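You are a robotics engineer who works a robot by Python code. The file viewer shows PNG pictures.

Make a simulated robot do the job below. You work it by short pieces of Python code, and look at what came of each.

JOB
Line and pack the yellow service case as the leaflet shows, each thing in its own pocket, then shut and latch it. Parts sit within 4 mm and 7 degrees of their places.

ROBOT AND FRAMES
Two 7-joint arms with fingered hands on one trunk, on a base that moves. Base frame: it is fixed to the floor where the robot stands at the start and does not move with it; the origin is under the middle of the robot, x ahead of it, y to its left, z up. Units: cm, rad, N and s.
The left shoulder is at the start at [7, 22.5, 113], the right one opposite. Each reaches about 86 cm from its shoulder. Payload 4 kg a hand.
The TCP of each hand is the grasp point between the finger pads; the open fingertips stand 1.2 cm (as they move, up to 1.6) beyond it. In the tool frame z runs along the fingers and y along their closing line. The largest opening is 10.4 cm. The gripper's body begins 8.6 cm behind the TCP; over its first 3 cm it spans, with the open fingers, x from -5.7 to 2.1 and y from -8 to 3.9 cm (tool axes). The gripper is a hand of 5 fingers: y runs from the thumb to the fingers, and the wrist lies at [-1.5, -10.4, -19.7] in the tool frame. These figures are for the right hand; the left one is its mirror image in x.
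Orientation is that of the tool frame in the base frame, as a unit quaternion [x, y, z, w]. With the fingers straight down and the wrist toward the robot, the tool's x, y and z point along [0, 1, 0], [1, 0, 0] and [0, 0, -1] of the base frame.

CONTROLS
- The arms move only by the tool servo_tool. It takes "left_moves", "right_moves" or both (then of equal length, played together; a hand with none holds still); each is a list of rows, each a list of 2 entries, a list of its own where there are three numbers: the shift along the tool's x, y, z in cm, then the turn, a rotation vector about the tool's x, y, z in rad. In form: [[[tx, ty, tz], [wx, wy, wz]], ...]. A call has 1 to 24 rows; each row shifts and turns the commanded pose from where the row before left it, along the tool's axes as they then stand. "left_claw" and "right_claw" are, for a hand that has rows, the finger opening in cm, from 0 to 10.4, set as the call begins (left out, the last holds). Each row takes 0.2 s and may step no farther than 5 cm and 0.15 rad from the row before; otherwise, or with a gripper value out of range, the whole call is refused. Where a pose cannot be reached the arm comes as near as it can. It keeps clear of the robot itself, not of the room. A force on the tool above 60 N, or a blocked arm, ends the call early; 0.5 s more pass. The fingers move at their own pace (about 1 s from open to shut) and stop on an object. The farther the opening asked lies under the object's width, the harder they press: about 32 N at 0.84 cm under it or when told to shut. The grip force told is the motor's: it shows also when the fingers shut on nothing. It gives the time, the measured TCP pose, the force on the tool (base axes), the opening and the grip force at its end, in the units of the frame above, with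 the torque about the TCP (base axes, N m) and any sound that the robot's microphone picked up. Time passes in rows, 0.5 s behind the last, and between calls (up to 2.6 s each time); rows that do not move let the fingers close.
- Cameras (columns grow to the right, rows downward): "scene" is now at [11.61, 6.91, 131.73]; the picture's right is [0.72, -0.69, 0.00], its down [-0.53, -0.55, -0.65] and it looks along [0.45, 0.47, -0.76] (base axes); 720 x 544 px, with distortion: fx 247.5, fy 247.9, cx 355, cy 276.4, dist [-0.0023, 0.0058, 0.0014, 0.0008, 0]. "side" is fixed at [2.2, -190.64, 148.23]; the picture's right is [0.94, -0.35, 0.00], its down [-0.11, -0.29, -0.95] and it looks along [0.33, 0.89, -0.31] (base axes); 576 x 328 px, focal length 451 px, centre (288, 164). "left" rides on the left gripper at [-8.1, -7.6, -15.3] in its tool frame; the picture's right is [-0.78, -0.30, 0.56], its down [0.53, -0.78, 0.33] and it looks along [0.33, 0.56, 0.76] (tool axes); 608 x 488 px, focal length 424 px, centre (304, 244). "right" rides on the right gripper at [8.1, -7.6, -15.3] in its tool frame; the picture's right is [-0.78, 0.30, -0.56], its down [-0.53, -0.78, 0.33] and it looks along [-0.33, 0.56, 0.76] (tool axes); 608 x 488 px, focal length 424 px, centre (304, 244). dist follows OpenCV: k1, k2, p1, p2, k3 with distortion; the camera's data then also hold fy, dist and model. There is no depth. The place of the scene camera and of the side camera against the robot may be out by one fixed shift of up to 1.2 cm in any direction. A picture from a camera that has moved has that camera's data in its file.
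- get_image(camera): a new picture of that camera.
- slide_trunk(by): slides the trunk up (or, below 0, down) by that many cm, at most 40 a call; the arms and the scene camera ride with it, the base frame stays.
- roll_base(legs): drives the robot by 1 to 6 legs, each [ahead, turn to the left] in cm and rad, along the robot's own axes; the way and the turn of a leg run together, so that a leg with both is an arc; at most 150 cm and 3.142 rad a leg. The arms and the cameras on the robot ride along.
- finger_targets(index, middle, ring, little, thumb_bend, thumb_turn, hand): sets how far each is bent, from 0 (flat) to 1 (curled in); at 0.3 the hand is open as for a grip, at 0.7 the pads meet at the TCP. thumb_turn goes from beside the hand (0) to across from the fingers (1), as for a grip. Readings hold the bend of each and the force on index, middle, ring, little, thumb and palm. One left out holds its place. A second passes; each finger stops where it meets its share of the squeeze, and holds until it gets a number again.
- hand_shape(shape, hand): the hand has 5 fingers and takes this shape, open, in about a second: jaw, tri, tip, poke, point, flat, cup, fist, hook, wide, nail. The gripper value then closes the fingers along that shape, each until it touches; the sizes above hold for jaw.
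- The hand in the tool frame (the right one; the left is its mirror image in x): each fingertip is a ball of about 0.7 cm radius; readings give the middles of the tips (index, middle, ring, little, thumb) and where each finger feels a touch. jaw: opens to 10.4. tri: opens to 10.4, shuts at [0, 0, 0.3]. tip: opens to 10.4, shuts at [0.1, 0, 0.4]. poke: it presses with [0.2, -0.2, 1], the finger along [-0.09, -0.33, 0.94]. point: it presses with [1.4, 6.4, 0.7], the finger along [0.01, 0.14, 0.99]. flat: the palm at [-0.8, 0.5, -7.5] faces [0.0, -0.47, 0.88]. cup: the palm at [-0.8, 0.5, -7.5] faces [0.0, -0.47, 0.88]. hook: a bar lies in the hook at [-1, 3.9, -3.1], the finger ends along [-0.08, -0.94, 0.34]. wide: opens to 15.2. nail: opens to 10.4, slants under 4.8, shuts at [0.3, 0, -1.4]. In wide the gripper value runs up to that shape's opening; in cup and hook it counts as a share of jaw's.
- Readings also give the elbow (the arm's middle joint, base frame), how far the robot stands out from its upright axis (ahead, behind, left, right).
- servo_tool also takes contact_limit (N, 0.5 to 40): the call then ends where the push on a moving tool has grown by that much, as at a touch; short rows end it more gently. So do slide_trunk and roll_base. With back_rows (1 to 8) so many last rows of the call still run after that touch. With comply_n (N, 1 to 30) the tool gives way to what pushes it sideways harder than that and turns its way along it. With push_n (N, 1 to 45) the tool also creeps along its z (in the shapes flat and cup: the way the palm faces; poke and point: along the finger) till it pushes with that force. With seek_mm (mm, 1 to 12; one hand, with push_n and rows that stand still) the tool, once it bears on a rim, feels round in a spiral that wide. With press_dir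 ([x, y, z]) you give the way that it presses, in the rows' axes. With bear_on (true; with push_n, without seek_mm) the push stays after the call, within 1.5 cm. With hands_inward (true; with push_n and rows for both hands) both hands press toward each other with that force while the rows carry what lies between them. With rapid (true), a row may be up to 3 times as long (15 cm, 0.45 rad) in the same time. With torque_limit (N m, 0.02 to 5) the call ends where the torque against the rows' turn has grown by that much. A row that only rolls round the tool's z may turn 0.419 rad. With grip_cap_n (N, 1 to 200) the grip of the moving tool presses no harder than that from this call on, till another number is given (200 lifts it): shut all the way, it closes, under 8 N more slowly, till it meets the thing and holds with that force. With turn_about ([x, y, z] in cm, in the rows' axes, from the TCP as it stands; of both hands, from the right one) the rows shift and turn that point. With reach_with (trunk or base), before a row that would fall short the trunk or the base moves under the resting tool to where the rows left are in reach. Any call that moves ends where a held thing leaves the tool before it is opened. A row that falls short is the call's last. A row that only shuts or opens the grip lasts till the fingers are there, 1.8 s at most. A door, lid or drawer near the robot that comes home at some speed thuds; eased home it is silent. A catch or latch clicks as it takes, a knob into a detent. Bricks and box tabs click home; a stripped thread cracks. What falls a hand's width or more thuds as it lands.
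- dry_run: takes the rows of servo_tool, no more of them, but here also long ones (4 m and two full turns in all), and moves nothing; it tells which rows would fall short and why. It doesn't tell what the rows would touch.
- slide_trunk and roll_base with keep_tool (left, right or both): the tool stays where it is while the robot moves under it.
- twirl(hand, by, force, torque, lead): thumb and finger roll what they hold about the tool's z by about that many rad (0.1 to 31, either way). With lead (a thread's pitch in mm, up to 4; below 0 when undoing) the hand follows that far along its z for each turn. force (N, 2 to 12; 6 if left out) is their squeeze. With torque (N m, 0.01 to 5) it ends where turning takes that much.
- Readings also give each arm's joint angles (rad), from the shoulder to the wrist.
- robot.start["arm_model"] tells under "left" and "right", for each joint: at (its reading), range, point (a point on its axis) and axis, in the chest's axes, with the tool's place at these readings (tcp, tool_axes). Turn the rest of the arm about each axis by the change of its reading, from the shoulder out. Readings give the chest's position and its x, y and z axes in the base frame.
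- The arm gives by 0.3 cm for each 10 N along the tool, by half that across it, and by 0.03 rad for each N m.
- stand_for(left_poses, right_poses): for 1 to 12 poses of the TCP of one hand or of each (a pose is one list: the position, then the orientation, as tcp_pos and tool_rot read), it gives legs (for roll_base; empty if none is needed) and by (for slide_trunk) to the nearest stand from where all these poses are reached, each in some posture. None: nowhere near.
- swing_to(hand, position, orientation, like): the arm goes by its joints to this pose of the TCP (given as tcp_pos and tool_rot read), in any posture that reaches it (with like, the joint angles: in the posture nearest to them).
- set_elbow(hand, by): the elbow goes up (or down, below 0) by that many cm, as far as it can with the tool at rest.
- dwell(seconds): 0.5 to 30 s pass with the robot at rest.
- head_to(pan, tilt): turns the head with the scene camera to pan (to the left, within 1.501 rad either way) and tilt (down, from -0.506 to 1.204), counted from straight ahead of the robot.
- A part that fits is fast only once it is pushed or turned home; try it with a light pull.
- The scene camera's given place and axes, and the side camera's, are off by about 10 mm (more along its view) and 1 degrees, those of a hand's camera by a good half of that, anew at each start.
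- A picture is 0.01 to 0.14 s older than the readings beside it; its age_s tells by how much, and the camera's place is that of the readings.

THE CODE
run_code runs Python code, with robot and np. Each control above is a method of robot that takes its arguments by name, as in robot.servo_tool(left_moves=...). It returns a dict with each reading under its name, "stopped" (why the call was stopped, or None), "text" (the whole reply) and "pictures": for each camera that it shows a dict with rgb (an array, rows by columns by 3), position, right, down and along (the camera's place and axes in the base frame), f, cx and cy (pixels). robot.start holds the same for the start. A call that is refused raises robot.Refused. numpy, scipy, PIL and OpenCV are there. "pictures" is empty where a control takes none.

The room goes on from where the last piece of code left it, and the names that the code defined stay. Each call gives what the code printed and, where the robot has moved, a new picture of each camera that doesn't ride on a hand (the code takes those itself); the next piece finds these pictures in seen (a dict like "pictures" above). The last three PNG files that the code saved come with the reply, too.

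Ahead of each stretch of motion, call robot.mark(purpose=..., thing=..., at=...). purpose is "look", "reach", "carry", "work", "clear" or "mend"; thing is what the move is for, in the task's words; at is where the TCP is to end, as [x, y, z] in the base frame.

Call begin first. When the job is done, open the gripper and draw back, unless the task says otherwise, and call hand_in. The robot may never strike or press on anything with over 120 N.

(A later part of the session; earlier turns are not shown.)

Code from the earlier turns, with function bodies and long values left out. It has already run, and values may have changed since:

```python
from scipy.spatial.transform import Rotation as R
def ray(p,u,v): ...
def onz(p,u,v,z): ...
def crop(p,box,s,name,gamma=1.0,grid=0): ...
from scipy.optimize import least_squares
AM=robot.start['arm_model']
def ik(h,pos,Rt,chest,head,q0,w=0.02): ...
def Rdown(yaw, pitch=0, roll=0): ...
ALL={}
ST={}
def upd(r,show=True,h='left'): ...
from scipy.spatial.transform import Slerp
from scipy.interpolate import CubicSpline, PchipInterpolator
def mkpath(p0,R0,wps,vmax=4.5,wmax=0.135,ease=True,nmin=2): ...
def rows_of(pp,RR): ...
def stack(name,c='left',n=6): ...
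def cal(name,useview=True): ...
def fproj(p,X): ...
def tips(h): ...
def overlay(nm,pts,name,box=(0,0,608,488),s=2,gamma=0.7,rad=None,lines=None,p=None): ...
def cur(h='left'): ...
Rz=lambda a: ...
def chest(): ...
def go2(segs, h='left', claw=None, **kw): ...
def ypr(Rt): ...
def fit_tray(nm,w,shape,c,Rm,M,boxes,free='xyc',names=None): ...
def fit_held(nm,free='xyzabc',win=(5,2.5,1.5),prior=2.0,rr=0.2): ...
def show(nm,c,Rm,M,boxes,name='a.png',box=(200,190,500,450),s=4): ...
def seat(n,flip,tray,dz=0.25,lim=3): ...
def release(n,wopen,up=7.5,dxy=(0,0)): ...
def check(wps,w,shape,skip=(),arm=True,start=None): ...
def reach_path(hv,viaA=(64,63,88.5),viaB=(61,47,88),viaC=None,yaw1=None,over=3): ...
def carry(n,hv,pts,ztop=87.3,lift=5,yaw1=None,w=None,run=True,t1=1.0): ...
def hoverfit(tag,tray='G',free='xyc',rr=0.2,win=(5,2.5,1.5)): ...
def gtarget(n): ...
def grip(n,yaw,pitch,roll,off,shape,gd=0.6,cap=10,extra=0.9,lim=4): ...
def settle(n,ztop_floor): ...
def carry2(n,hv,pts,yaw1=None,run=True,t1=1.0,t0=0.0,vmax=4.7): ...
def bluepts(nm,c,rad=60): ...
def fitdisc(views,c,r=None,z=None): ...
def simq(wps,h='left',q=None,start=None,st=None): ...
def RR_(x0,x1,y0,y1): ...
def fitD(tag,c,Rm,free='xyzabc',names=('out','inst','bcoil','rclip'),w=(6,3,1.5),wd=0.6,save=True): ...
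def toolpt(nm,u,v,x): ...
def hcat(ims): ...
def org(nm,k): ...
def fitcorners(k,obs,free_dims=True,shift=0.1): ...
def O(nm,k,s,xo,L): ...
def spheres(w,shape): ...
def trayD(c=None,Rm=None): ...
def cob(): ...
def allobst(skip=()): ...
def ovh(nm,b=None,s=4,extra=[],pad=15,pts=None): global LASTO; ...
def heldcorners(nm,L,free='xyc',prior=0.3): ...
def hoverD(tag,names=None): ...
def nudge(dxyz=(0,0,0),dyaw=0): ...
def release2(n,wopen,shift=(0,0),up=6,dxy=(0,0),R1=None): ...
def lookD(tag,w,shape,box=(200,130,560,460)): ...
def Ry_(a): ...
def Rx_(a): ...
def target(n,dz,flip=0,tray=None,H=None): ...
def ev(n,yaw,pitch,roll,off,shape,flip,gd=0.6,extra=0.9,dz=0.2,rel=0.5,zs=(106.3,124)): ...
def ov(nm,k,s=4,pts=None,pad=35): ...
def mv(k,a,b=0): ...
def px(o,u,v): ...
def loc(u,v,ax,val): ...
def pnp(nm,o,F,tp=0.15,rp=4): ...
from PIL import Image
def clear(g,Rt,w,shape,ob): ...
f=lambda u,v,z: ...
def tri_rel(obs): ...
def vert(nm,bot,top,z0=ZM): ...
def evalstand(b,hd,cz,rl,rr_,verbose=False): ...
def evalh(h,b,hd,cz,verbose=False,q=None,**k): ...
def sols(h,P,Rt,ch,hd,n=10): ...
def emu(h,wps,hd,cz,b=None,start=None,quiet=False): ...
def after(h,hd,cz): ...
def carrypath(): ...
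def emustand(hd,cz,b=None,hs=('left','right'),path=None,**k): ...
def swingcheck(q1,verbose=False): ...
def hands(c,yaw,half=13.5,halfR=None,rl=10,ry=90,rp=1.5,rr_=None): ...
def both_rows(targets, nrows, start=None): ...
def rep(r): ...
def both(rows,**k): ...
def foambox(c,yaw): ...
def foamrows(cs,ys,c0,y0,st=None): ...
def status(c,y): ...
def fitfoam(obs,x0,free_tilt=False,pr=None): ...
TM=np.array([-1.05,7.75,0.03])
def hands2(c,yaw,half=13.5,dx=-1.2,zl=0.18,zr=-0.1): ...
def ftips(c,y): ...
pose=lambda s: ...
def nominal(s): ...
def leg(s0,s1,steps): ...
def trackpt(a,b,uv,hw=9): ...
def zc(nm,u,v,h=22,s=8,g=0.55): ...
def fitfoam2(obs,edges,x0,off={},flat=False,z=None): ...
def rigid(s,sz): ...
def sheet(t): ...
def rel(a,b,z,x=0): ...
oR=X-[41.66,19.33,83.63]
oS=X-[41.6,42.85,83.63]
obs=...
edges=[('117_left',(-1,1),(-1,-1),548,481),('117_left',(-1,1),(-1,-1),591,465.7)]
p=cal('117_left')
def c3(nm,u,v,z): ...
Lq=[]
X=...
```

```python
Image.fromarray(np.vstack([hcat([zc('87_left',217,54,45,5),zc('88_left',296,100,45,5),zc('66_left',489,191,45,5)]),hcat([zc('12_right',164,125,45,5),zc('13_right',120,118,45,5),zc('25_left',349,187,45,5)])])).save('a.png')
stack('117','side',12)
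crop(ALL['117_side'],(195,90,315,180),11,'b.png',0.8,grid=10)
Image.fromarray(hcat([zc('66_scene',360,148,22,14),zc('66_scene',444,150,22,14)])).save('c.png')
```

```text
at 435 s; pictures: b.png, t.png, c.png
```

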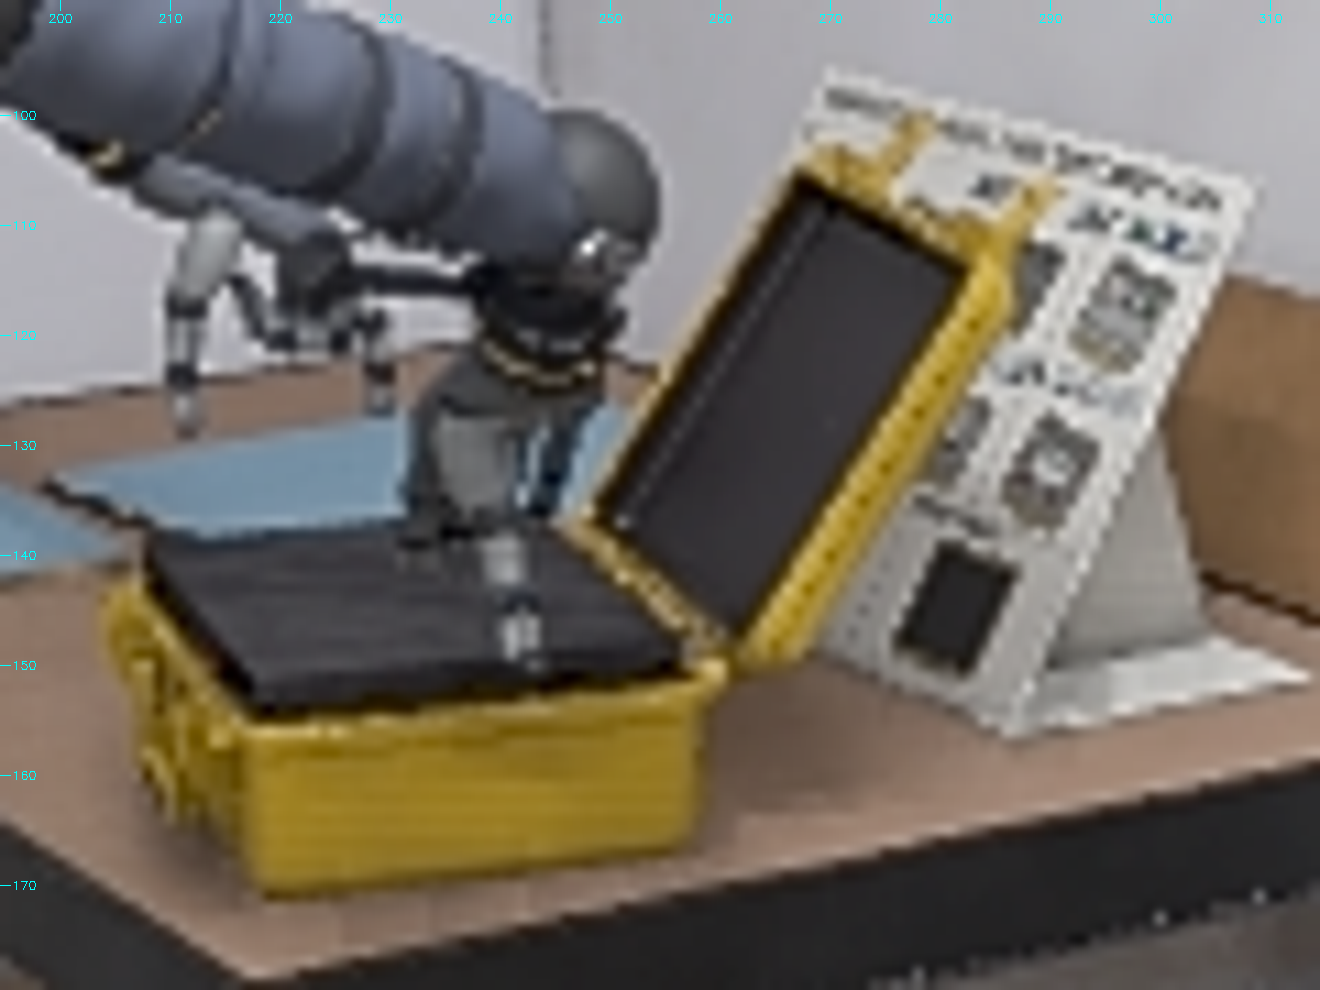

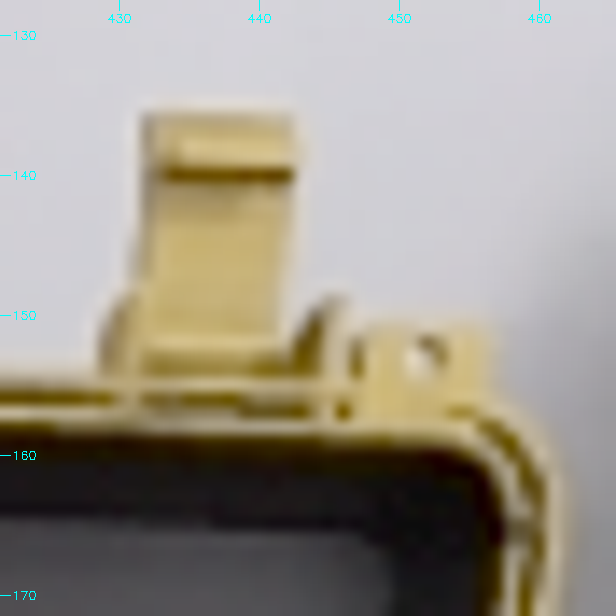

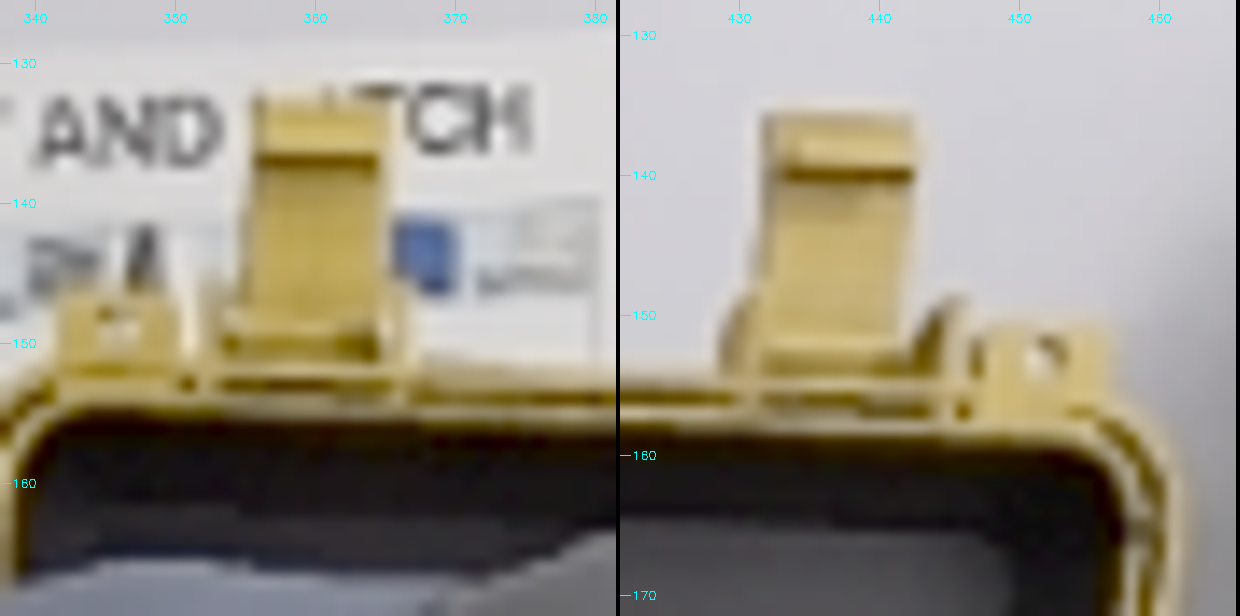

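View /a.png

```text
The path /a.png does not exist. Please provide a valid path.
```

```python
im=np.vstack([hcat([zc('87_left',217,54,45,5),zc('88_left',296,100,45,5),zc('66_left',489,191,45,5)]),hcat([zc('12_right',164,125,45,5),zc('13_right',120,118,45,5),zc('25_left',349,187,45,5)])])
Image.fromarray(im).save('a.png')
```

```text
at 435 s; pictures: t.png, a.png
```

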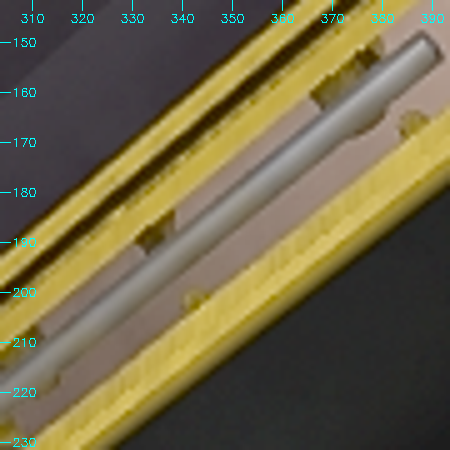

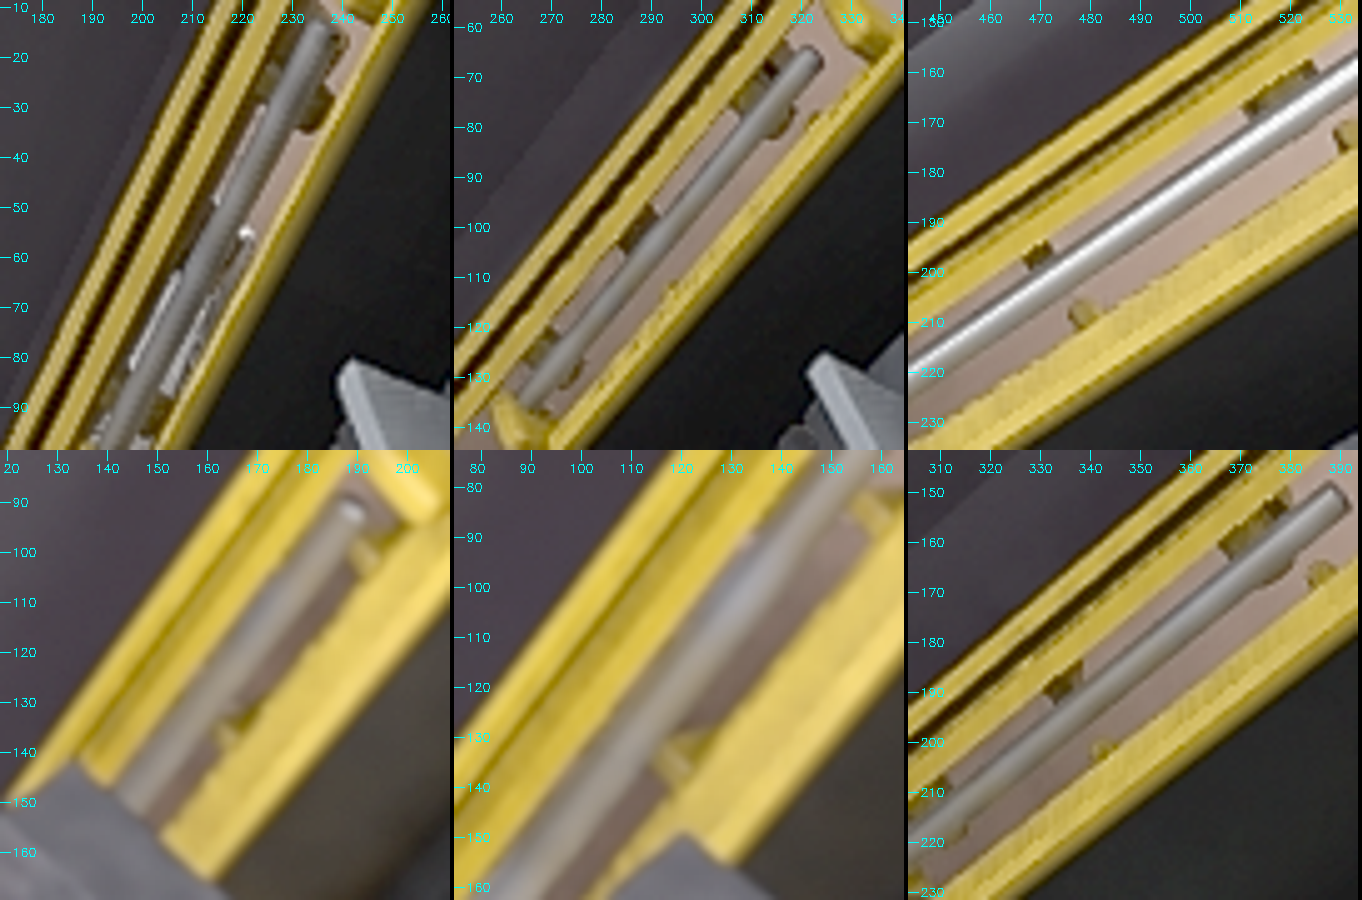

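```python
def tri(obs):
    A=[];B=[]
    for k,u_,v_ in obs:
        o,d=ray(cal(k),u_,v_);P_=np.eye(3)-np.outer(d,d);A.append(P_);B.append(P_@o)
    X=np.linalg.lstsq(np.vstack(A),np.hstack(B),rcond=None)[0]
    return X,[np.round(fproj(cal(k),X)[0]-[u_,v_],1).tolist() for k,u_,v_ in obs]
print('rod right end',tri([('87_left',235.5,13.5),('88_left',322,65.7),('12_right',189.3,90),('25_left',390,151)]))
rodobs=[('87_left',235,14.5),('87_left',195,96),('88_left',321.5,66.5),('88_left',265,134),('66_left',445,220),('66_left',532,160),('12_right',186,94),('12_right',145,149),('13_right',152,79),('13_right',88,161),('25_left',389,151.7),('25_left',305,219),('117_left',354,164.3),('117_left',435,122),('117_left',563,52.3)]
def f(x):
    o=[];a=np.array([x[0],31,x[1]]);t=Rz(x[2])[:,1]
    for k,u_,v_ in rodobs:
        oo,d=ray(cal(k),u_,v_);nrm=np.cross(d,t);o.append((a-oo)@nrm/np.linalg.norm(nrm))
    return np.array(o)
s=least_squares(f,[64.9,83.7,0.4]);print(s.x,s.fun.round(2))
hl=tri([('5_right',432.3,51.7),('117_scene',586,266.3),('66_scene',346.2,149.3)]);hr=tri([('5_right',574.5,197),('66_scene',451.9,153),('87_scene',451.8,153.6)]);print(hl,hr)
print('latch L tip corners',tri([('5_right',467,27),('117_scene',610.7,254.8),('66_scene',355.7,132.7)]),tri([('5_right',481.5,43),('117_scene',623.5,261),('66_scene',365.5,133)]))
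print('latch R tip corners',tri([('5_right',569,138.5),('66_scene',432.3,135.7)]),tri([('5_right',582,151),('66_scene',443,136)]))
# lid plane constrained by y
def ony(k,u_,v_,y):
    o,d=ray(cal(k),u_,v_);return (o+d*(y-o[1])/d[1]).round(2)
print('side',[ony('117_side',u_,v_,16.8) for u_,v_ in((259,150),(283,113.5),(286.7,117.5),(267.5,149.5),(262,149.5),(217.5,155.5),(218,171),(257.5,167.5))])
```

```text
rod right end (array([64.93, 20.13, 83.82]), [[0.7, -1.3], [-0.6, 0.1], [-0.0, 0.2], [-0.3, 1.0]])
[64.9  83.85 -0.03] [ 0.01  0.11  0.03  0.    0.01 -0.02 -0.04  0.06  0.02  0.09 -0.05 -0.08 -0.02  0.01 -0.1 ]
(array([ 78.37,  43.1 , 102.67]), [[-0.1, -0.5], [-0.4, 0.4], [0.2, -0.4]]) (array([ 78.28,  19.47, 102.8 ]), [[-0.1, 0.0], [0.1, -0.1], [-0.1, 0.1]])
latch L tip corners (array([ 82.76,  41.3 , 104.75]), [[0.1, -0.6], [-0.4, 0.3], [0.2, -0.2]]) (array([ 82.74,  39.04, 104.73]), [[0.1, -0.2], [-0.1, 0.1], [0.1, -0.0]])
latch R tip corners (array([ 82.94,  23.65, 104.69]), [[-0.4, 0.3], [0.1, -0.2]]) (array([ 83.01,  21.21, 104.74]), [[-0.9, 0.6], [0.1, -0.5]])
side [array([64.85, 16.8 , 86.68]), array([ 77.73,  16.8 , 104.14]), array([ 79.68,  16.8 , 101.97]), array([69.3 , 16.8 , 86.47]), array([66.42, 16.8 , 86.78]), array([43.9 , 16.8 , 86.13]), array([43.73, 16.8 , 78.25]), array([63.83, 16.8 , 77.63])]
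at 435 s; pictures: none, as the robot has not moved
```

```python
p=cal('66_scene')
for uv in((462,192),(497,228),(472,190),(510,232),(575,222)): print(uv,onz(p,*uv,75).round(1))
print(tri([('66_scene',497,124),('5_right',583,136)]))
HX,HZ=64.9,83.85;YL=31.1
def lidpt(th,r,h,y):
    a=np.radians(th);er=np.array([-np.cos(a),0,np.sin(a)]);eh=np.array([np.sin(a),0,np.cos(a)])
    return np.array([HX,y,HZ])+r*er+h*eh
TH0=125.9
print(lidpt(TH0,23.27,-0.22,43),lidpt(TH0,18.5,1.25,0))
TI=np.array([0.03,4.72,0.36])
def lidhands(th,r=18.5,h=1.3,half=14.7,rl=27,ly=-8,ry=75,rp=15):
    out={}
    Rt=Rdown(ly,0,-rl);out['left']=(lidpt(th,r,h,YL+half)-Rt@TI,Rt)
    Rt=Rdown(ry,rp,0);out['right']=(lidpt(th,r,h,YL-half)-Rt@TM,Rt)
    return out
for ly in(-8,-25):
  for h in('left','right'):
    q=np.array(ST[h+'_joint angles']);ch,hd=chest();rg=np.array(AM[h]['range']);print(h,ly)
    pp,RR=mkpath(*cur(h),[lidhands(TH0,half=16.5,ly=ly)[h]])
    for a,b in zip(pp,RR): q,e,pt=ik(h,a,b,ch,hd,q,w=0.05)
    for th in np.linspace(TH0,0,15):
        P,Rt=lidhands(th,ly=ly)[h];q2,e,pt=ik(h,P,Rt,ch,hd,q,w=0.05);dq=np.abs(q2-q).max();q=q2
        if int(round(th/9))%2==0: print('  ',round(th),q.round(2),'e',round(e,2),'dq',round(dq,2),'sw',np.linalg.norm(pt[5]-pt[1]).round(0),'elb',pt[3].round(0))
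```

```text
(462, 192) [113.5   1.1  75. ]
(497, 228) [90.6 -5.7 75. ]
(472, 190) [115.6  -3.3  75. ]
(510, 232) [88.8 -9.3 75. ]
(575, 222) [ 96.7 -33.6  75. ]
(array([122.75,  -6.02,  94.99]), [[-2.0, 4.8], [7.8, -4.2]])
[ 78.37  43.   102.83] [76.76  0.   98.1 ]
left -8
   126 [ 1.31  0.19 -1.28  1.14  1.29 -0.89  0.62] e 0.0 dq 0.04 sw 56.0 elb [ 37.  75. 113.]
   108 [ 1.33  0.32 -1.29  1.43  1.22 -0.97  0.82] e 0.0 dq 0.14 sw 51.0 elb [ 35.  78. 114.]
   90 [ 1.32  0.43 -1.28  1.7   1.15 -1.02  1.  ] e 0.0 dq 0.13 sw 45.0 elb [ 33.  82. 114.]
   72 [ 1.28  0.53 -1.29  1.94  1.07 -1.07  1.15] e 0.0 dq 0.12 sw 39.0 elb [ 31.  84. 113.]
   54 [ 1.21  0.61 -1.31  2.14  0.95 -1.09  1.27] e 0.0 dq 0.09 sw 34.0 elb [ 28.  86. 111.]
   36 [ 1.1   0.67 -1.36  2.27  0.78 -1.08  1.35] e 0.0 dq 0.09 sw 31.0 elb [ 26.  87. 109.]
   18 [ 0.96  0.72 -1.43  2.31  0.59 -1.03  1.38] e 0.0 dq 0.1 sw 30.0 elb [ 23.  87. 106.]
   0 [ 0.83  0.73 -1.49  2.24  0.42 -0.93  1.38] e 0.0 dq 0.08 sw 31.0 elb [ 20.  87. 103.]
right -8
   126 [ 1.22  1.21 -1.32  1.05  2.41 -1.2  -1.44] e 0.0 dq 0.06 sw 57.0 elb [ 41.  -7. 117.]
   108 [ 1.23  1.4  -1.32  1.34  2.41 -1.13 -1.34] e 0.0 dq 0.14 sw 53.0 elb [ 36. -10. 119.]
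   90 [ 1.21  1.58 -1.33  1.6   2.44 -1.06 -1.31] e 0.0 dq 0.12 sw 48.0 elb [ 31. -13. 121.]
   72 [ 1.19  1.74 -1.39  1.81  2.49 -0.97 -1.35] e 0.0 dq 0.1 sw 43.0 elb [ 26. -14. 122.]
   54 [ 1.18  1.88 -1.5   1.97  2.54 -0.88 -1.45] e 0.0 dq 0.07 sw 39.0 elb [ 22. -14. 124.]
   36 [ 1.17  1.95 -1.67  2.05  2.57 -0.78 -1.61] e 0.0 dq 0.09 sw 37.0 elb [ 19. -14. 125.]
   18 [ 1.19  1.95 -1.87  2.06  2.63 -0.68 -1.81] e 0.0 dq 0.11 sw 36.0 elb [ 19. -14. 124.]
   0 [ 1.27  1.86 -2.12  1.98  2.75 -0.6  -2.04] e 0.0 dq 0.13 sw 38.0 elb [ 21. -14. 122.]
left -25
   126 [ 1.31  0.09 -1.17  0.83  1.6  -1.03  0.  ] e 0.0 dq 0.03 sw 60.0 elb [ 38.  72. 113.]
   108 [ 1.31  0.26 -1.19  1.21  1.54 -1.04  0.25] e 0.0 dq 0.17 sw 55.0 elb [ 36.  77. 113.]
   90 [ 1.29  0.4  -1.2   1.51  1.48 -1.05  0.45] e 0.0 dq 0.15 sw 49.0 elb [ 33.  81. 113.]
   72 [ 1.25  0.53 -1.21  1.78  1.41 -1.04  0.6 ] e 0.0 dq 0.12 sw 44.0 elb [ 31.  84. 112.]
   54 [ 1.18  0.63 -1.23  1.99  1.3  -1.    0.72] e 0.0 dq 0.1 sw 38.0 elb [ 28.  86. 111.]
   36 [ 1.08  0.71 -1.27  2.13  1.17 -0.95  0.8 ] e 0.0 dq 0.07 sw 35.0 elb [ 25.  87. 109.]
   18 [ 0.95  0.76 -1.33  2.18  1.01 -0.88  0.82] e 0.0 dq 0.08 sw 33.0 elb [ 22.  88. 106.]
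   0 [ 0.83  0.76 -1.38  2.12  0.89 -0.78  0.79] e 0.0 dq 0.05 sw 35.0 elb [ 20.  88. 104.]
right -25
   126 [ 1.22  1.21 -1.32  1.05  2.41 -1.2  -1.44] e 0.0 dq 0.06 sw 57.0 elb [ 41.  -7. 117.]
   108 [ 1.23  1.4  -1.32  1.34  2.41 -1.13 -1.34] e 0.0 dq 0.14 sw 53.0 elb [ 36. -10. 119.]
   90 [ 1.21  1.58 -1.33  1.6   2.44 -1.06 -1.31] e 0.0 dq 0.12 sw 48.0 elb [ 31. -13. 121.]
   72 [ 1.19  1.74 -1.39  1.81  2.49 -0.97 -1.35] e 0.0 dq 0.1 sw 43.0 elb [ 26. -14. 122.]
   54 [ 1.18  1.88 -1.5   1.97  2.54 -0.88 -1.45] e 0.0 dq 0.07 sw 39.0 elb [ 22. -14. 124.]
   36 [ 1.17  1.95 -1.67  2.05  2.57 -0.78 -1.61] e 0.0 dq 0.09 sw 37.0 elb [ 19. -14. 125.]
   18 [ 1.19  1.95 -1.87  2.06  2.63 -0.68 -1.81] e 0.0 dq 0.11 sw 36.0 elb [ 19. -14. 124.]
   0 [ 1.27  1.86 -2.12  1.98  2.75 -0.6  -2.04] e 0.0 dq 0.13 sw 38.0 elb [ 21. -14. 122.]
at 435 s; pictures: none, as the robot has not moved
```

```python
Hp=lidhands(TH0,half=16.1)
st={h:cur(h) for h in('left','right')}
def both_path(wpsd,n):
    rows={}
    for h in('left','right'):
        p0,R0=cur(h);ps=np.array([p0]+[w[0] for w in wpsd[h]]);Rs=[R0]+[w[1] for w in wpsd[h]]
        d=np.r_[0,np.cumsum(np.linalg.norm(np.diff(ps,axis=0),axis=1)+1e-3)];d/=d[-1]
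        w=np.ones(n);w[0]=0.5;w[-1]=0.35;w[-2]=0.75;s=np.clip(np.r_[0,np.cumsum(w)]/w.sum(),0,1)
        pp=PchipInterpolator(d,ps)(s);RR=Slerp(d,R.from_matrix(np.array(Rs)))(s).as_matrix();rows[h+'_moves']=rows_of(pp,RR)
    return rows
def mid(h,off): return ((st[h][0]+Hp[h][0])/2+off,Slerp([0,1],R.from_matrix([st[h][1],Hp[h][1]]))(0.5).as_matrix())
rows=both_path({'left':[mid('left',[0,1.5,0]),Hp['left']],'right':[mid('right',[0,-1.5,0]),Hp['right']]},11)
arcrows=both_rows([Hp]+[lidhands(t) for t in np.linspace(TH0,0,15)],[1]*16)
print(robot.dry_run(**rows)['text']);print(robot.dry_run(**arcrows)['text'])
```

```text
every row is in reach
left fingertips at the last pose, as now bent (base frame): [[76.8, 47.3, 98.0], [72.2, 51.1, 102.1], [72.1, 52.9, 102.1], [72.2, 54.3, 102.2], [67.4, 48.6, 98.1]]
right fingertips at the last pose, as now bent (base frame): [[74.9, 15.3, 98.4], [76.8, 15.2, 98.0], [78.5, 14.3, 98.5], [79.3, 12.0, 99.3], [72.2, 1.8, 94.4]]
every row is in reach
left fingertips at the last pose, as now bent (base frame): [[46.4, 45.9, 85.1], [41.8, 49.7, 89.2], [41.7, 51.5, 89.2], [41.8, 52.9, 89.3], [37.0, 47.2, 85.2]]
right fingertips at the last pose, as now bent (base frame): [[44.4, 16.6, 85.6], [46.4, 16.6, 85.2], [48.0, 15.7, 85.7], [48.8, 13.3, 86.5], [41.8, 3.1, 81.6]]
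at 435 s; pictures: scene, side
```

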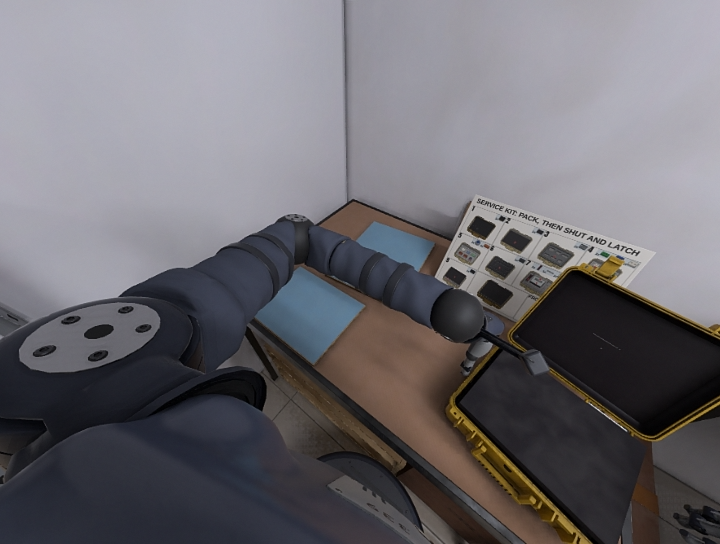

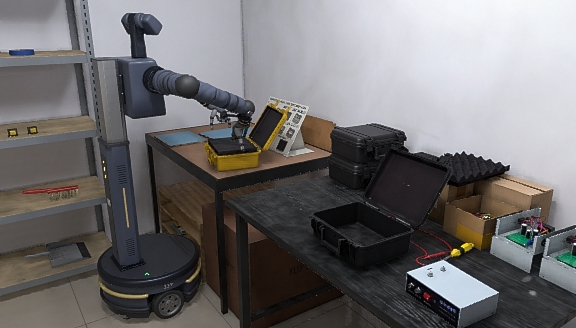

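```python
robot.mark(purpose="reach",thing='lid',at=Hp['left'][0].tolist())
r=upd(robot.head_to(pan=-0.45,tilt=0.85),False)
r=upd(robot.finger_targets(hand='right',index=0.34),False)
r=both(rows);print(r['right_fingertips'],r['right_bend'])
def inlid(X,th):
    a=np.radians(th);er=np.array([-np.cos(a),0,np.sin(a)]);eh=np.array([np.sin(a),0,np.cos(a)]);D=np.atleast_2d(X)-[HX,YL,HZ]
    return np.c_[D@er,D@eh,D[:,1]].round(2)
print(inlid(tips('left')[[0]],TH0),inlid(tips('right')[:3],TH0))
def lidlines(th,hs=(-0.22,2.7),hw=14.2):
    return [[lidpt(th,r_,h,YL+y) for r_,y in((0.8,-hw),(22.5,-hw),(22.5,hw),(0.8,hw))] for h in hs]
stack('118','left');stack('118','right');stack('118','scene')
overlay('118_left',tips('left')[[0]],'a.png',s=2,gamma=0.7,rad=0.7,lines=lidlines(TH0))
overlay('118_right',tips('right')[:3],'b.png',s=2,gamma=0.7,rad=0.7,lines=lidlines(TH0))
```

```text
t 440.1 stop None
  left [72.23, 48.05, 98.29] F [-0.1, 0.3, -0.1] ff [0.1, 0.0, 0.0, 0.1, 0.1, 0.0] elb [37.12, 75.54, 113.53]
  right [73.84, 8.22, 95.96] F [0.9, -0.1, 0.0] ff [0.1, 0.0, 0.0, 0.1, 0.0, 0.0] elb [40.62, -6.7, 116.72]
[[0.64, 5.26, 0.39], [-1.06, 7.73, 0.01], [-2.92, 7.46, -0.66], [-4.34, 5.68, -1.88], [-0.08, -6.82, -0.14]] [0.34, 0.19, 0.19, 0.3, 0.18, 0.97]
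[[18.34  1.33 16.15]] [[ 16.23   0.22 -17.68]
 [ 18.34   1.45 -15.9 ]
 [ 19.8    2.49 -16.79]]
at 440 s; pictures: scene, side, a.png, b.png
```

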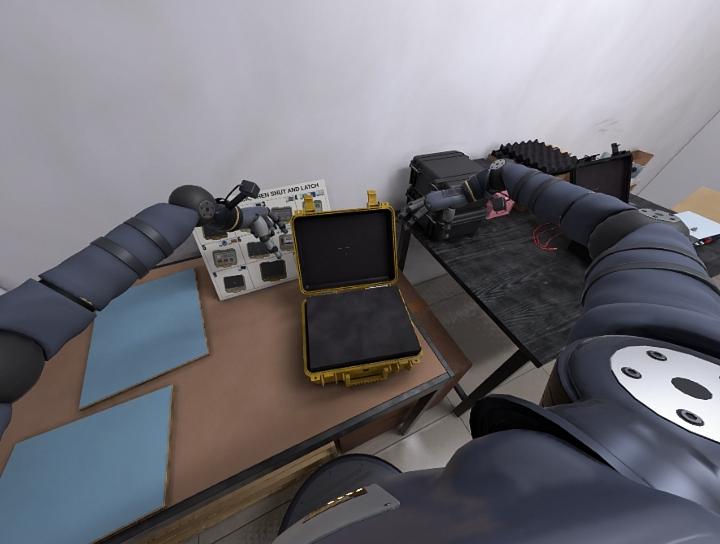

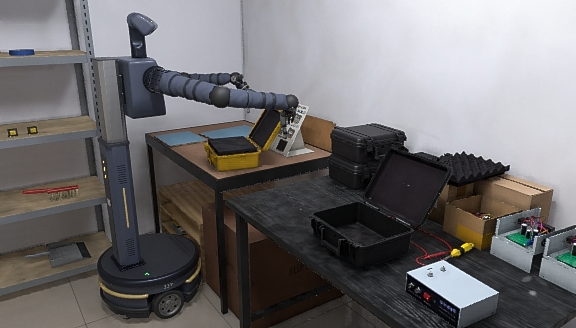

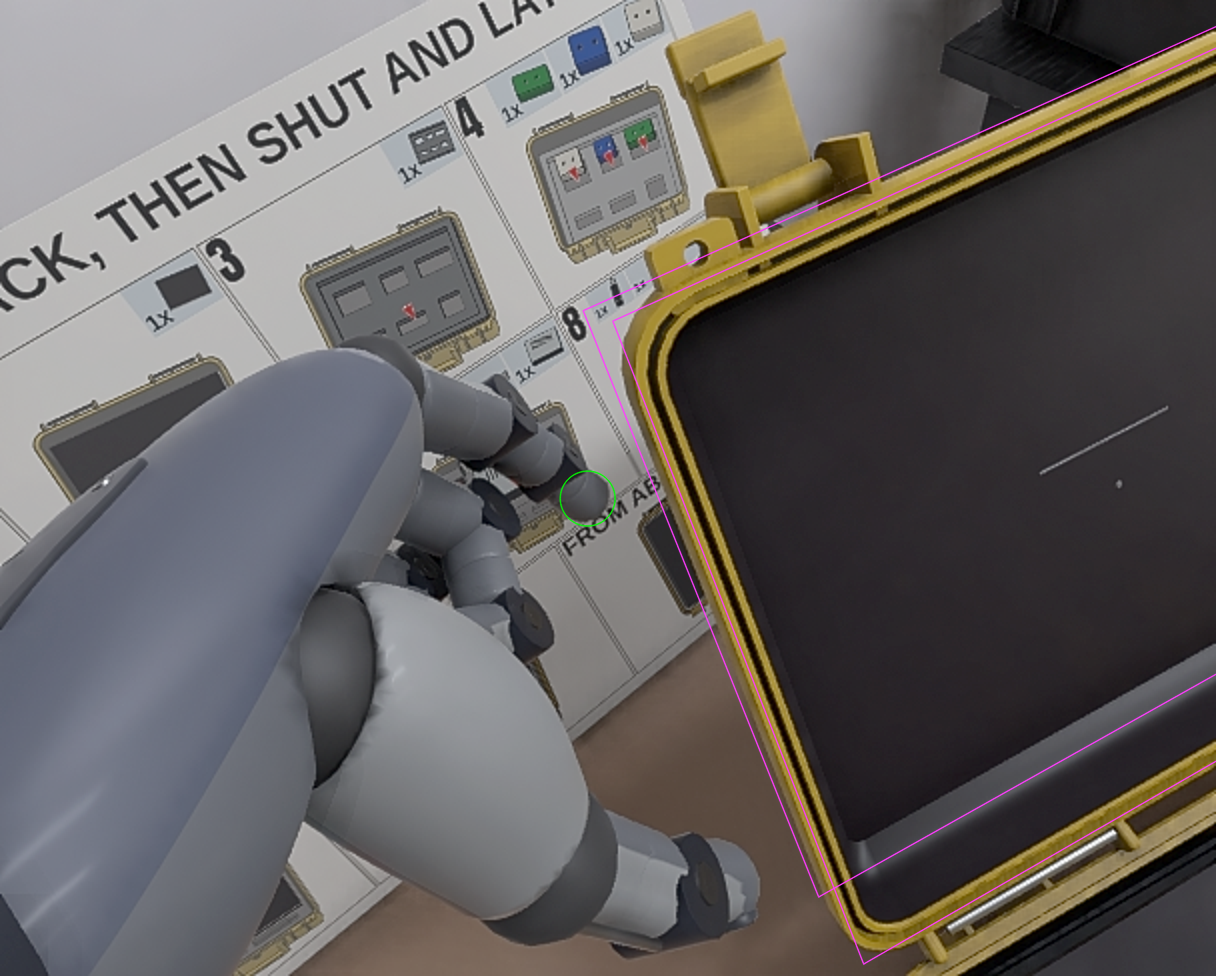

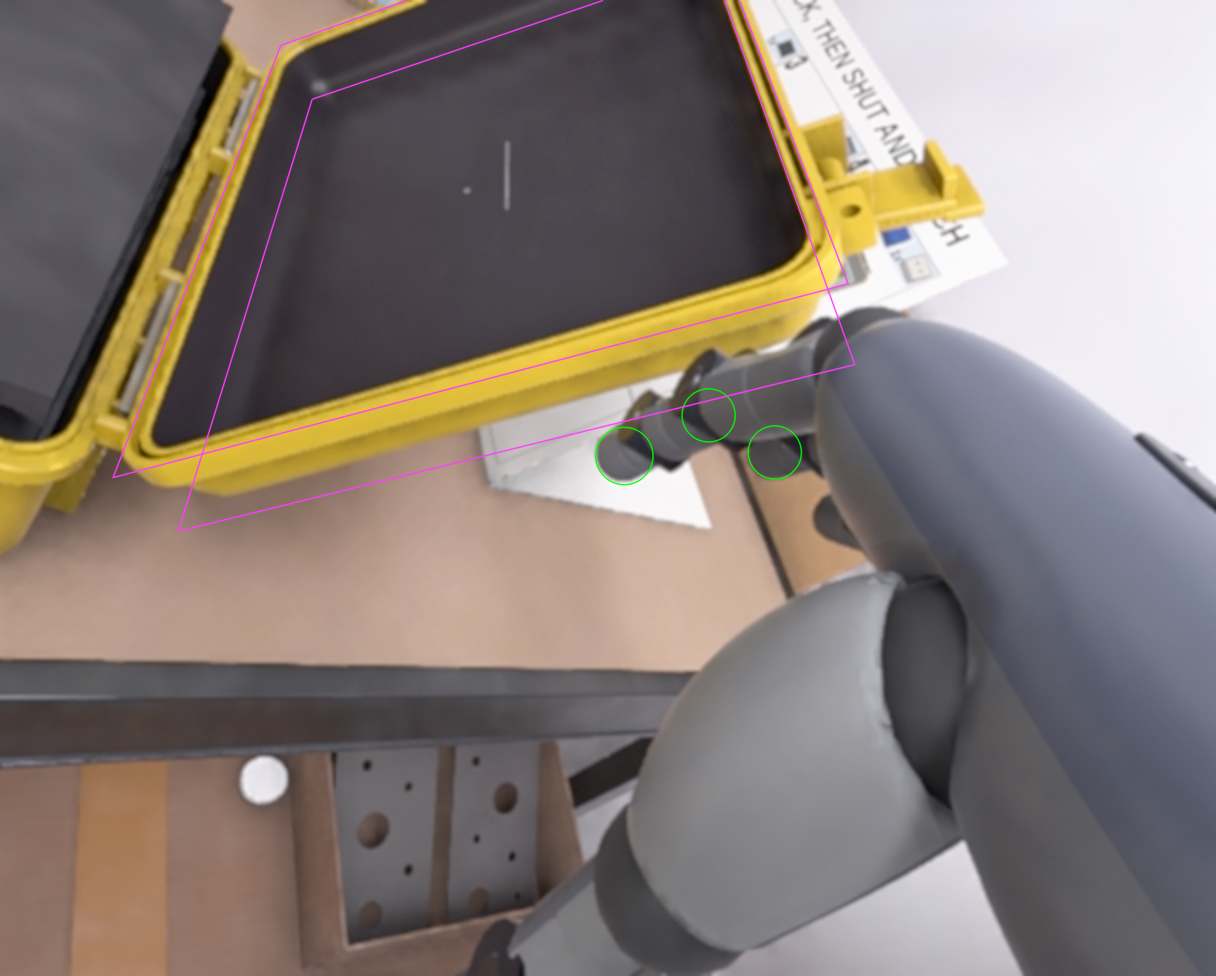

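```python
crop(ALL['118_right'],(270,40,510,220),6,'a.png',0.9,grid=10)
crop(ALL['118_left'],(290,0,470,200),7,'b.png',0.9,grid=10)
print(inlid(cal('118_right')['position'],TH0),inlid(cal('118_left')['position'],TH0))
```

```text
[[ 19.37 -15.14 -31.15]] [[ 26.03 -18.77  18.12]]
at 440 s; pictures: a.png, b.png
```

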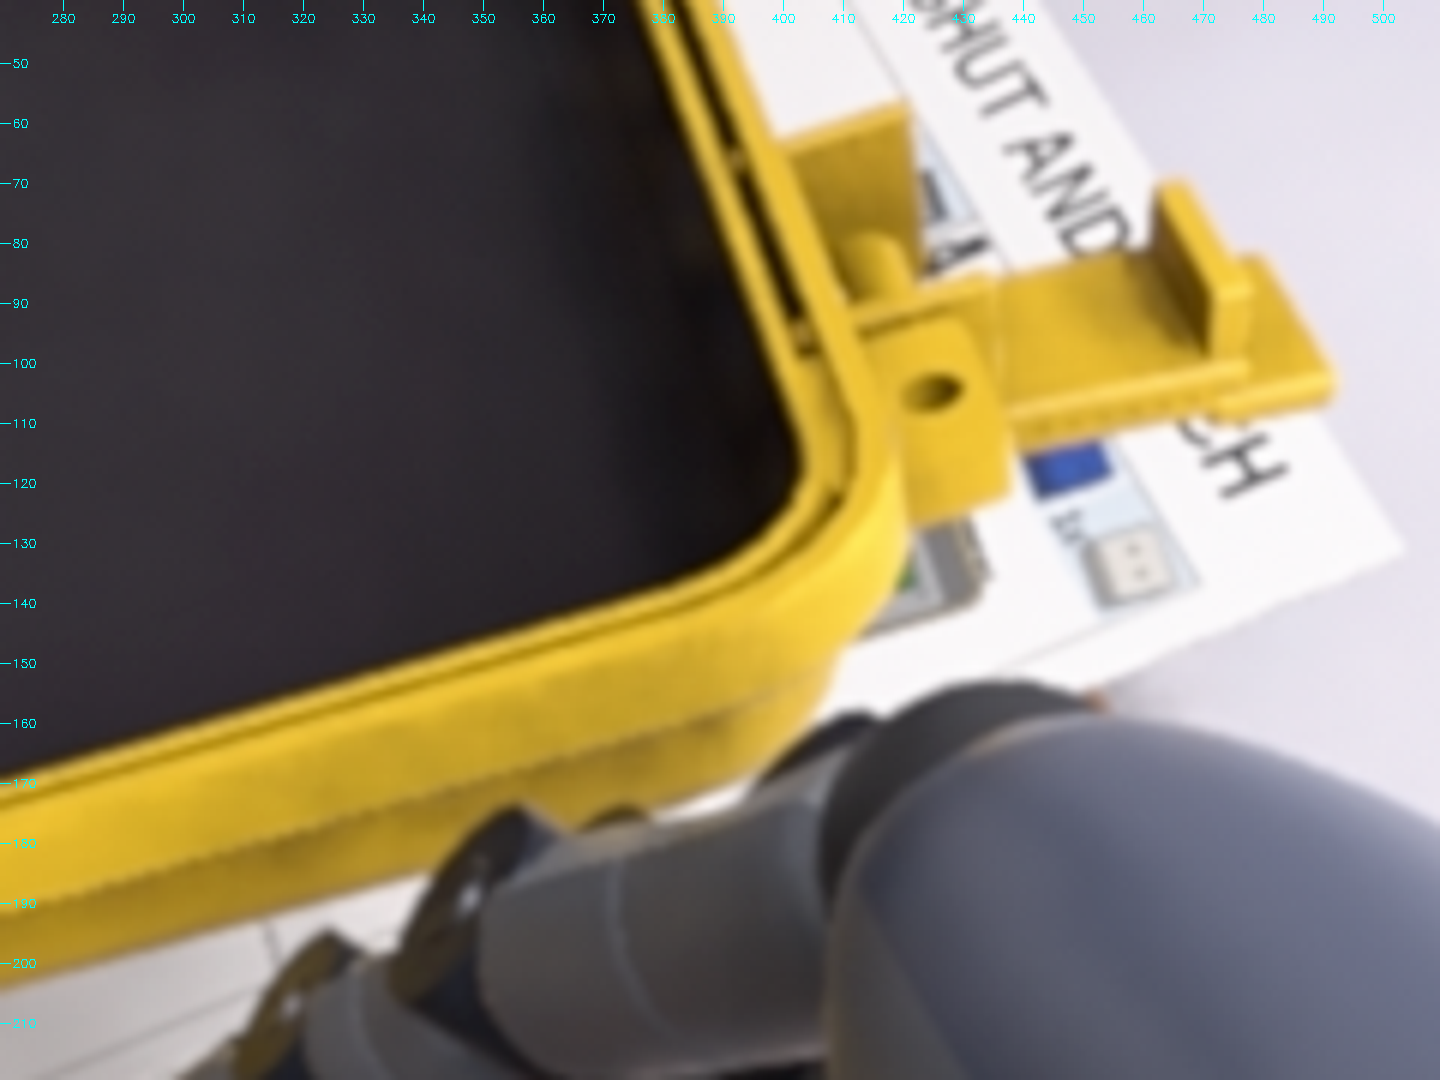

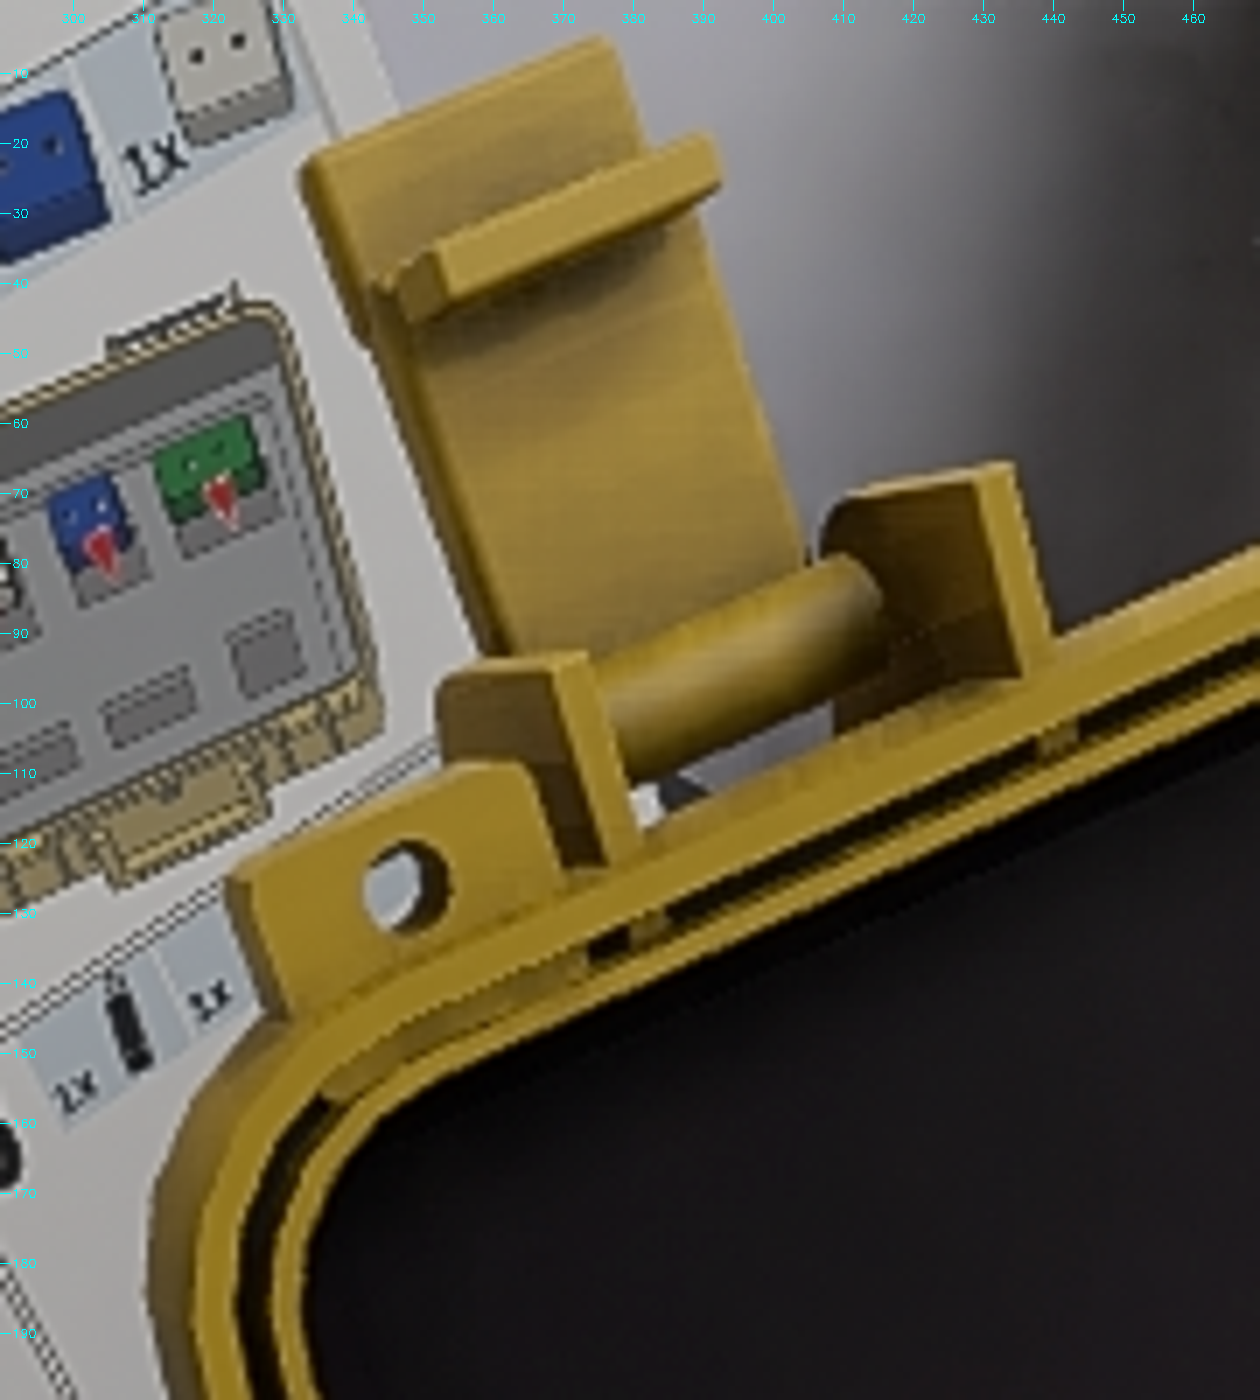

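```python
def lidray(nm,u_,v_,th=TH0,y=None,h=None):
    o,d=ray(cal(nm),u_,v_);o_=inlid(o,th)[0];a=np.radians(th);d_=np.array([d@[-np.cos(a),0,np.sin(a)],d@[np.sin(a),0,np.cos(a)],d[1]])
    t=(y-o_[2])/d_[2] if y is not None else (h-o_[1])/d_[1];return (o_+t*d_).round(2)
print('R hole',lidray('118_right',424.7,105,h=-0.22),'L hole',lidray('118_left',347.5,126.5,h=-0.22))
print('R rim inner',lidray('118_right',330,150,h=-0.22),'outer',lidray('118_right',330,158.5,h=-0.22))
for y in(-14.2,-14.0): print(y,'flange back',lidray('118_right',330,175.3,y=y),'sil',lidray('118_right',330,187.3,y=y+0.5))
print('L rim inner',lidray('118_left',333.5,190,h=-0.22),'outer',lidray('118_left',317.5,190,h=-0.22),'sil',lidray('118_left',310.5,190,h=1.0))
print('L outer lower',lidray('118_left',361,295,h=-0.22))
# latch (right one) near side edge at y=-9.95
for nm_,uv in(('tip under',(492,101)),('tip top',(491,106.5)),('tab start top',(473,110)),('plate under',(440,108)),('plate top',(440,114.5)),('hook root',(471.5,100)),('hook tip',(472,88.5)),('hook tip2',(478,87.5)),('hook root2',(477.5,99.5))):
    print(nm_,lidray('118_right',*uv,y=-9.98))
print('barrel',lidray('118_right',415,78.5,y=-7.5),lidray('118_right',422,86,y=-7.5))
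print('inner rib',lidray('118_right',399,64,h=-0.22),lidray('118_right',421,58,h=-0.22))
print('left latch tip corners',lidray('118_left',324.5,21.5,h=2.2),lidray('118_left',376,4.8,h=2.2),'hook',lidray('118_left',342.5,36,h=1.0),lidray('118_left',391,18.5,h=1.0))
print('left ribs',lidray('118_left',373.5,93,h=-0.22),lidray('118_left',369,93.5,h=-0.22),lidray('118_left',429,67,h=-0.22),lidray('118_left',434,66,h=-0.22))
```

```text
R hole [ 23.23  -0.22 -11.36] L hole [23.1  -0.22 11.87]
R rim inner [ 17.76  -0.22 -12.93] outer [ 17.69  -0.22 -13.61]
-14.2 flange back [ 17.48   0.4  -14.2 ] sil [ 17.21   1.75 -13.7 ]
-14.0 flange back [ 17.46   0.59 -14.  ] sil [ 17.19   1.95 -13.5 ]
L rim inner [20.71 -0.22 13.5 ] outer [21.03 -0.22 14.2 ] sil [20.85  1.   14.27]
L outer lower [15.07 -0.22 14.08]
tip under [27.33  1.83 -9.98]
tip top [27.29  2.2  -9.98]
tab start top [26.26  2.1  -9.98]
plate under [24.36  1.32 -9.98]
plate top [24.35  1.78 -9.98]
hook root [26.16  1.37 -9.98]
hook tip [26.17  0.6  -9.98]
hook tip2 [26.5   0.65 -9.98]
hook root2 [26.5   1.45 -9.98]
barrel [23.52  0.59 -7.5 ] [23.91  1.25 -7.5 ]
inner rib [22.78 -0.22 -6.77] [24.1  -0.22 -6.83]
left latch tip corners [27.59  2.2  10.46] [27.41  2.2   7.78] hook [26.67  1.   10.31] [26.56  1.    7.85]
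left ribs [23.98 -0.22 10.23] [24.04 -0.22 10.44] [24.04 -0.22  7.35] [23.99 -0.22  7.1 ]
at 440 s; pictures: none, as the robot has not moved
```

```python
Hc=lidhands(TH0,r=18.4,h=1.4,half=15.1)
Hc['right']=(lidhands(TH0,r=18.4,h=1.3,half=15.0)['right'])
robot.mark(purpose="reach",thing='lid',at=Hc['left'][0].tolist())
r=both(both_rows([Hc],[3]),contact_limit=1.5)
print(inlid(tips('left')[[0]],TH0),inlid(tips('right')[[1]],TH0))
for h,sg in(('left',-1),('right',1)):
    p,Rt=cur(h)
    r=go2([([(p+[0,sg*1.3,0],Rt)],0.13,0.1)],h=h,contact_limit=1.2)
    print(h,inlid(tips(h)[[0 if h=='left' else 1]],TH0),r.get(h+'_touch'))
```

```text
t 441.2 stop None
  left [72.3, 46.97, 98.07] F [0.4, -0.2, 0.6] ff [0.1, 0.0, 0.0, 0.1, 0.1, 0.0] elb [36.93, 74.77, 113.52]
  right [73.8, 9.04, 96.06] F [0.4, 1.1, 0.5] ff [0.0, 0.0, 0.0, 0.0, 0.0, 0.1] elb [40.57, -6.74, 116.4]
[[18.3   1.42 14.86]] [[ 18.41   1.3  -15.03]]
t 442.5 stop stopped in row 4 (left hand): the force on the tool changed by as much as was asked; the commanded pose now lies on the row's line, as far along as the tool got | pos [72.29, 46.82, 98.14] F [1.0, 2.0, 0.2] w 8.05 g 0.1
   err [-0.03  1.17 -0.07] [-0.05 -0.01  0.17] ff [1.5, 0.1, 0.1, 0.0, 0.1, 0.0] T [-0.01, -0.05, 0.11]
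left [[18.23  1.44 14.74]] [[-0.53, 4.8, 0.72], None, None, None, None]
t 443.7 stop stopped in row 4 (right hand): the force on the tool changed by as much as was asked; the commanded pose now lies on the row's line, as far along as the tool got | pos [73.78, 9.35, 96.02] F [-0.9, -0.2, 0.5] w 10.62 g 0.3
   err [ 0.01 -1.26  0.05] [-0.04  0.02 -0.  ] ff [0.1, 0.2, 0.0, 0.1, 0.0, 0.0] T [0.02, -0.02, 0.0]
right [[ 18.61   1.25 -14.94]] None
at 444 s; pictures: scene, side
```

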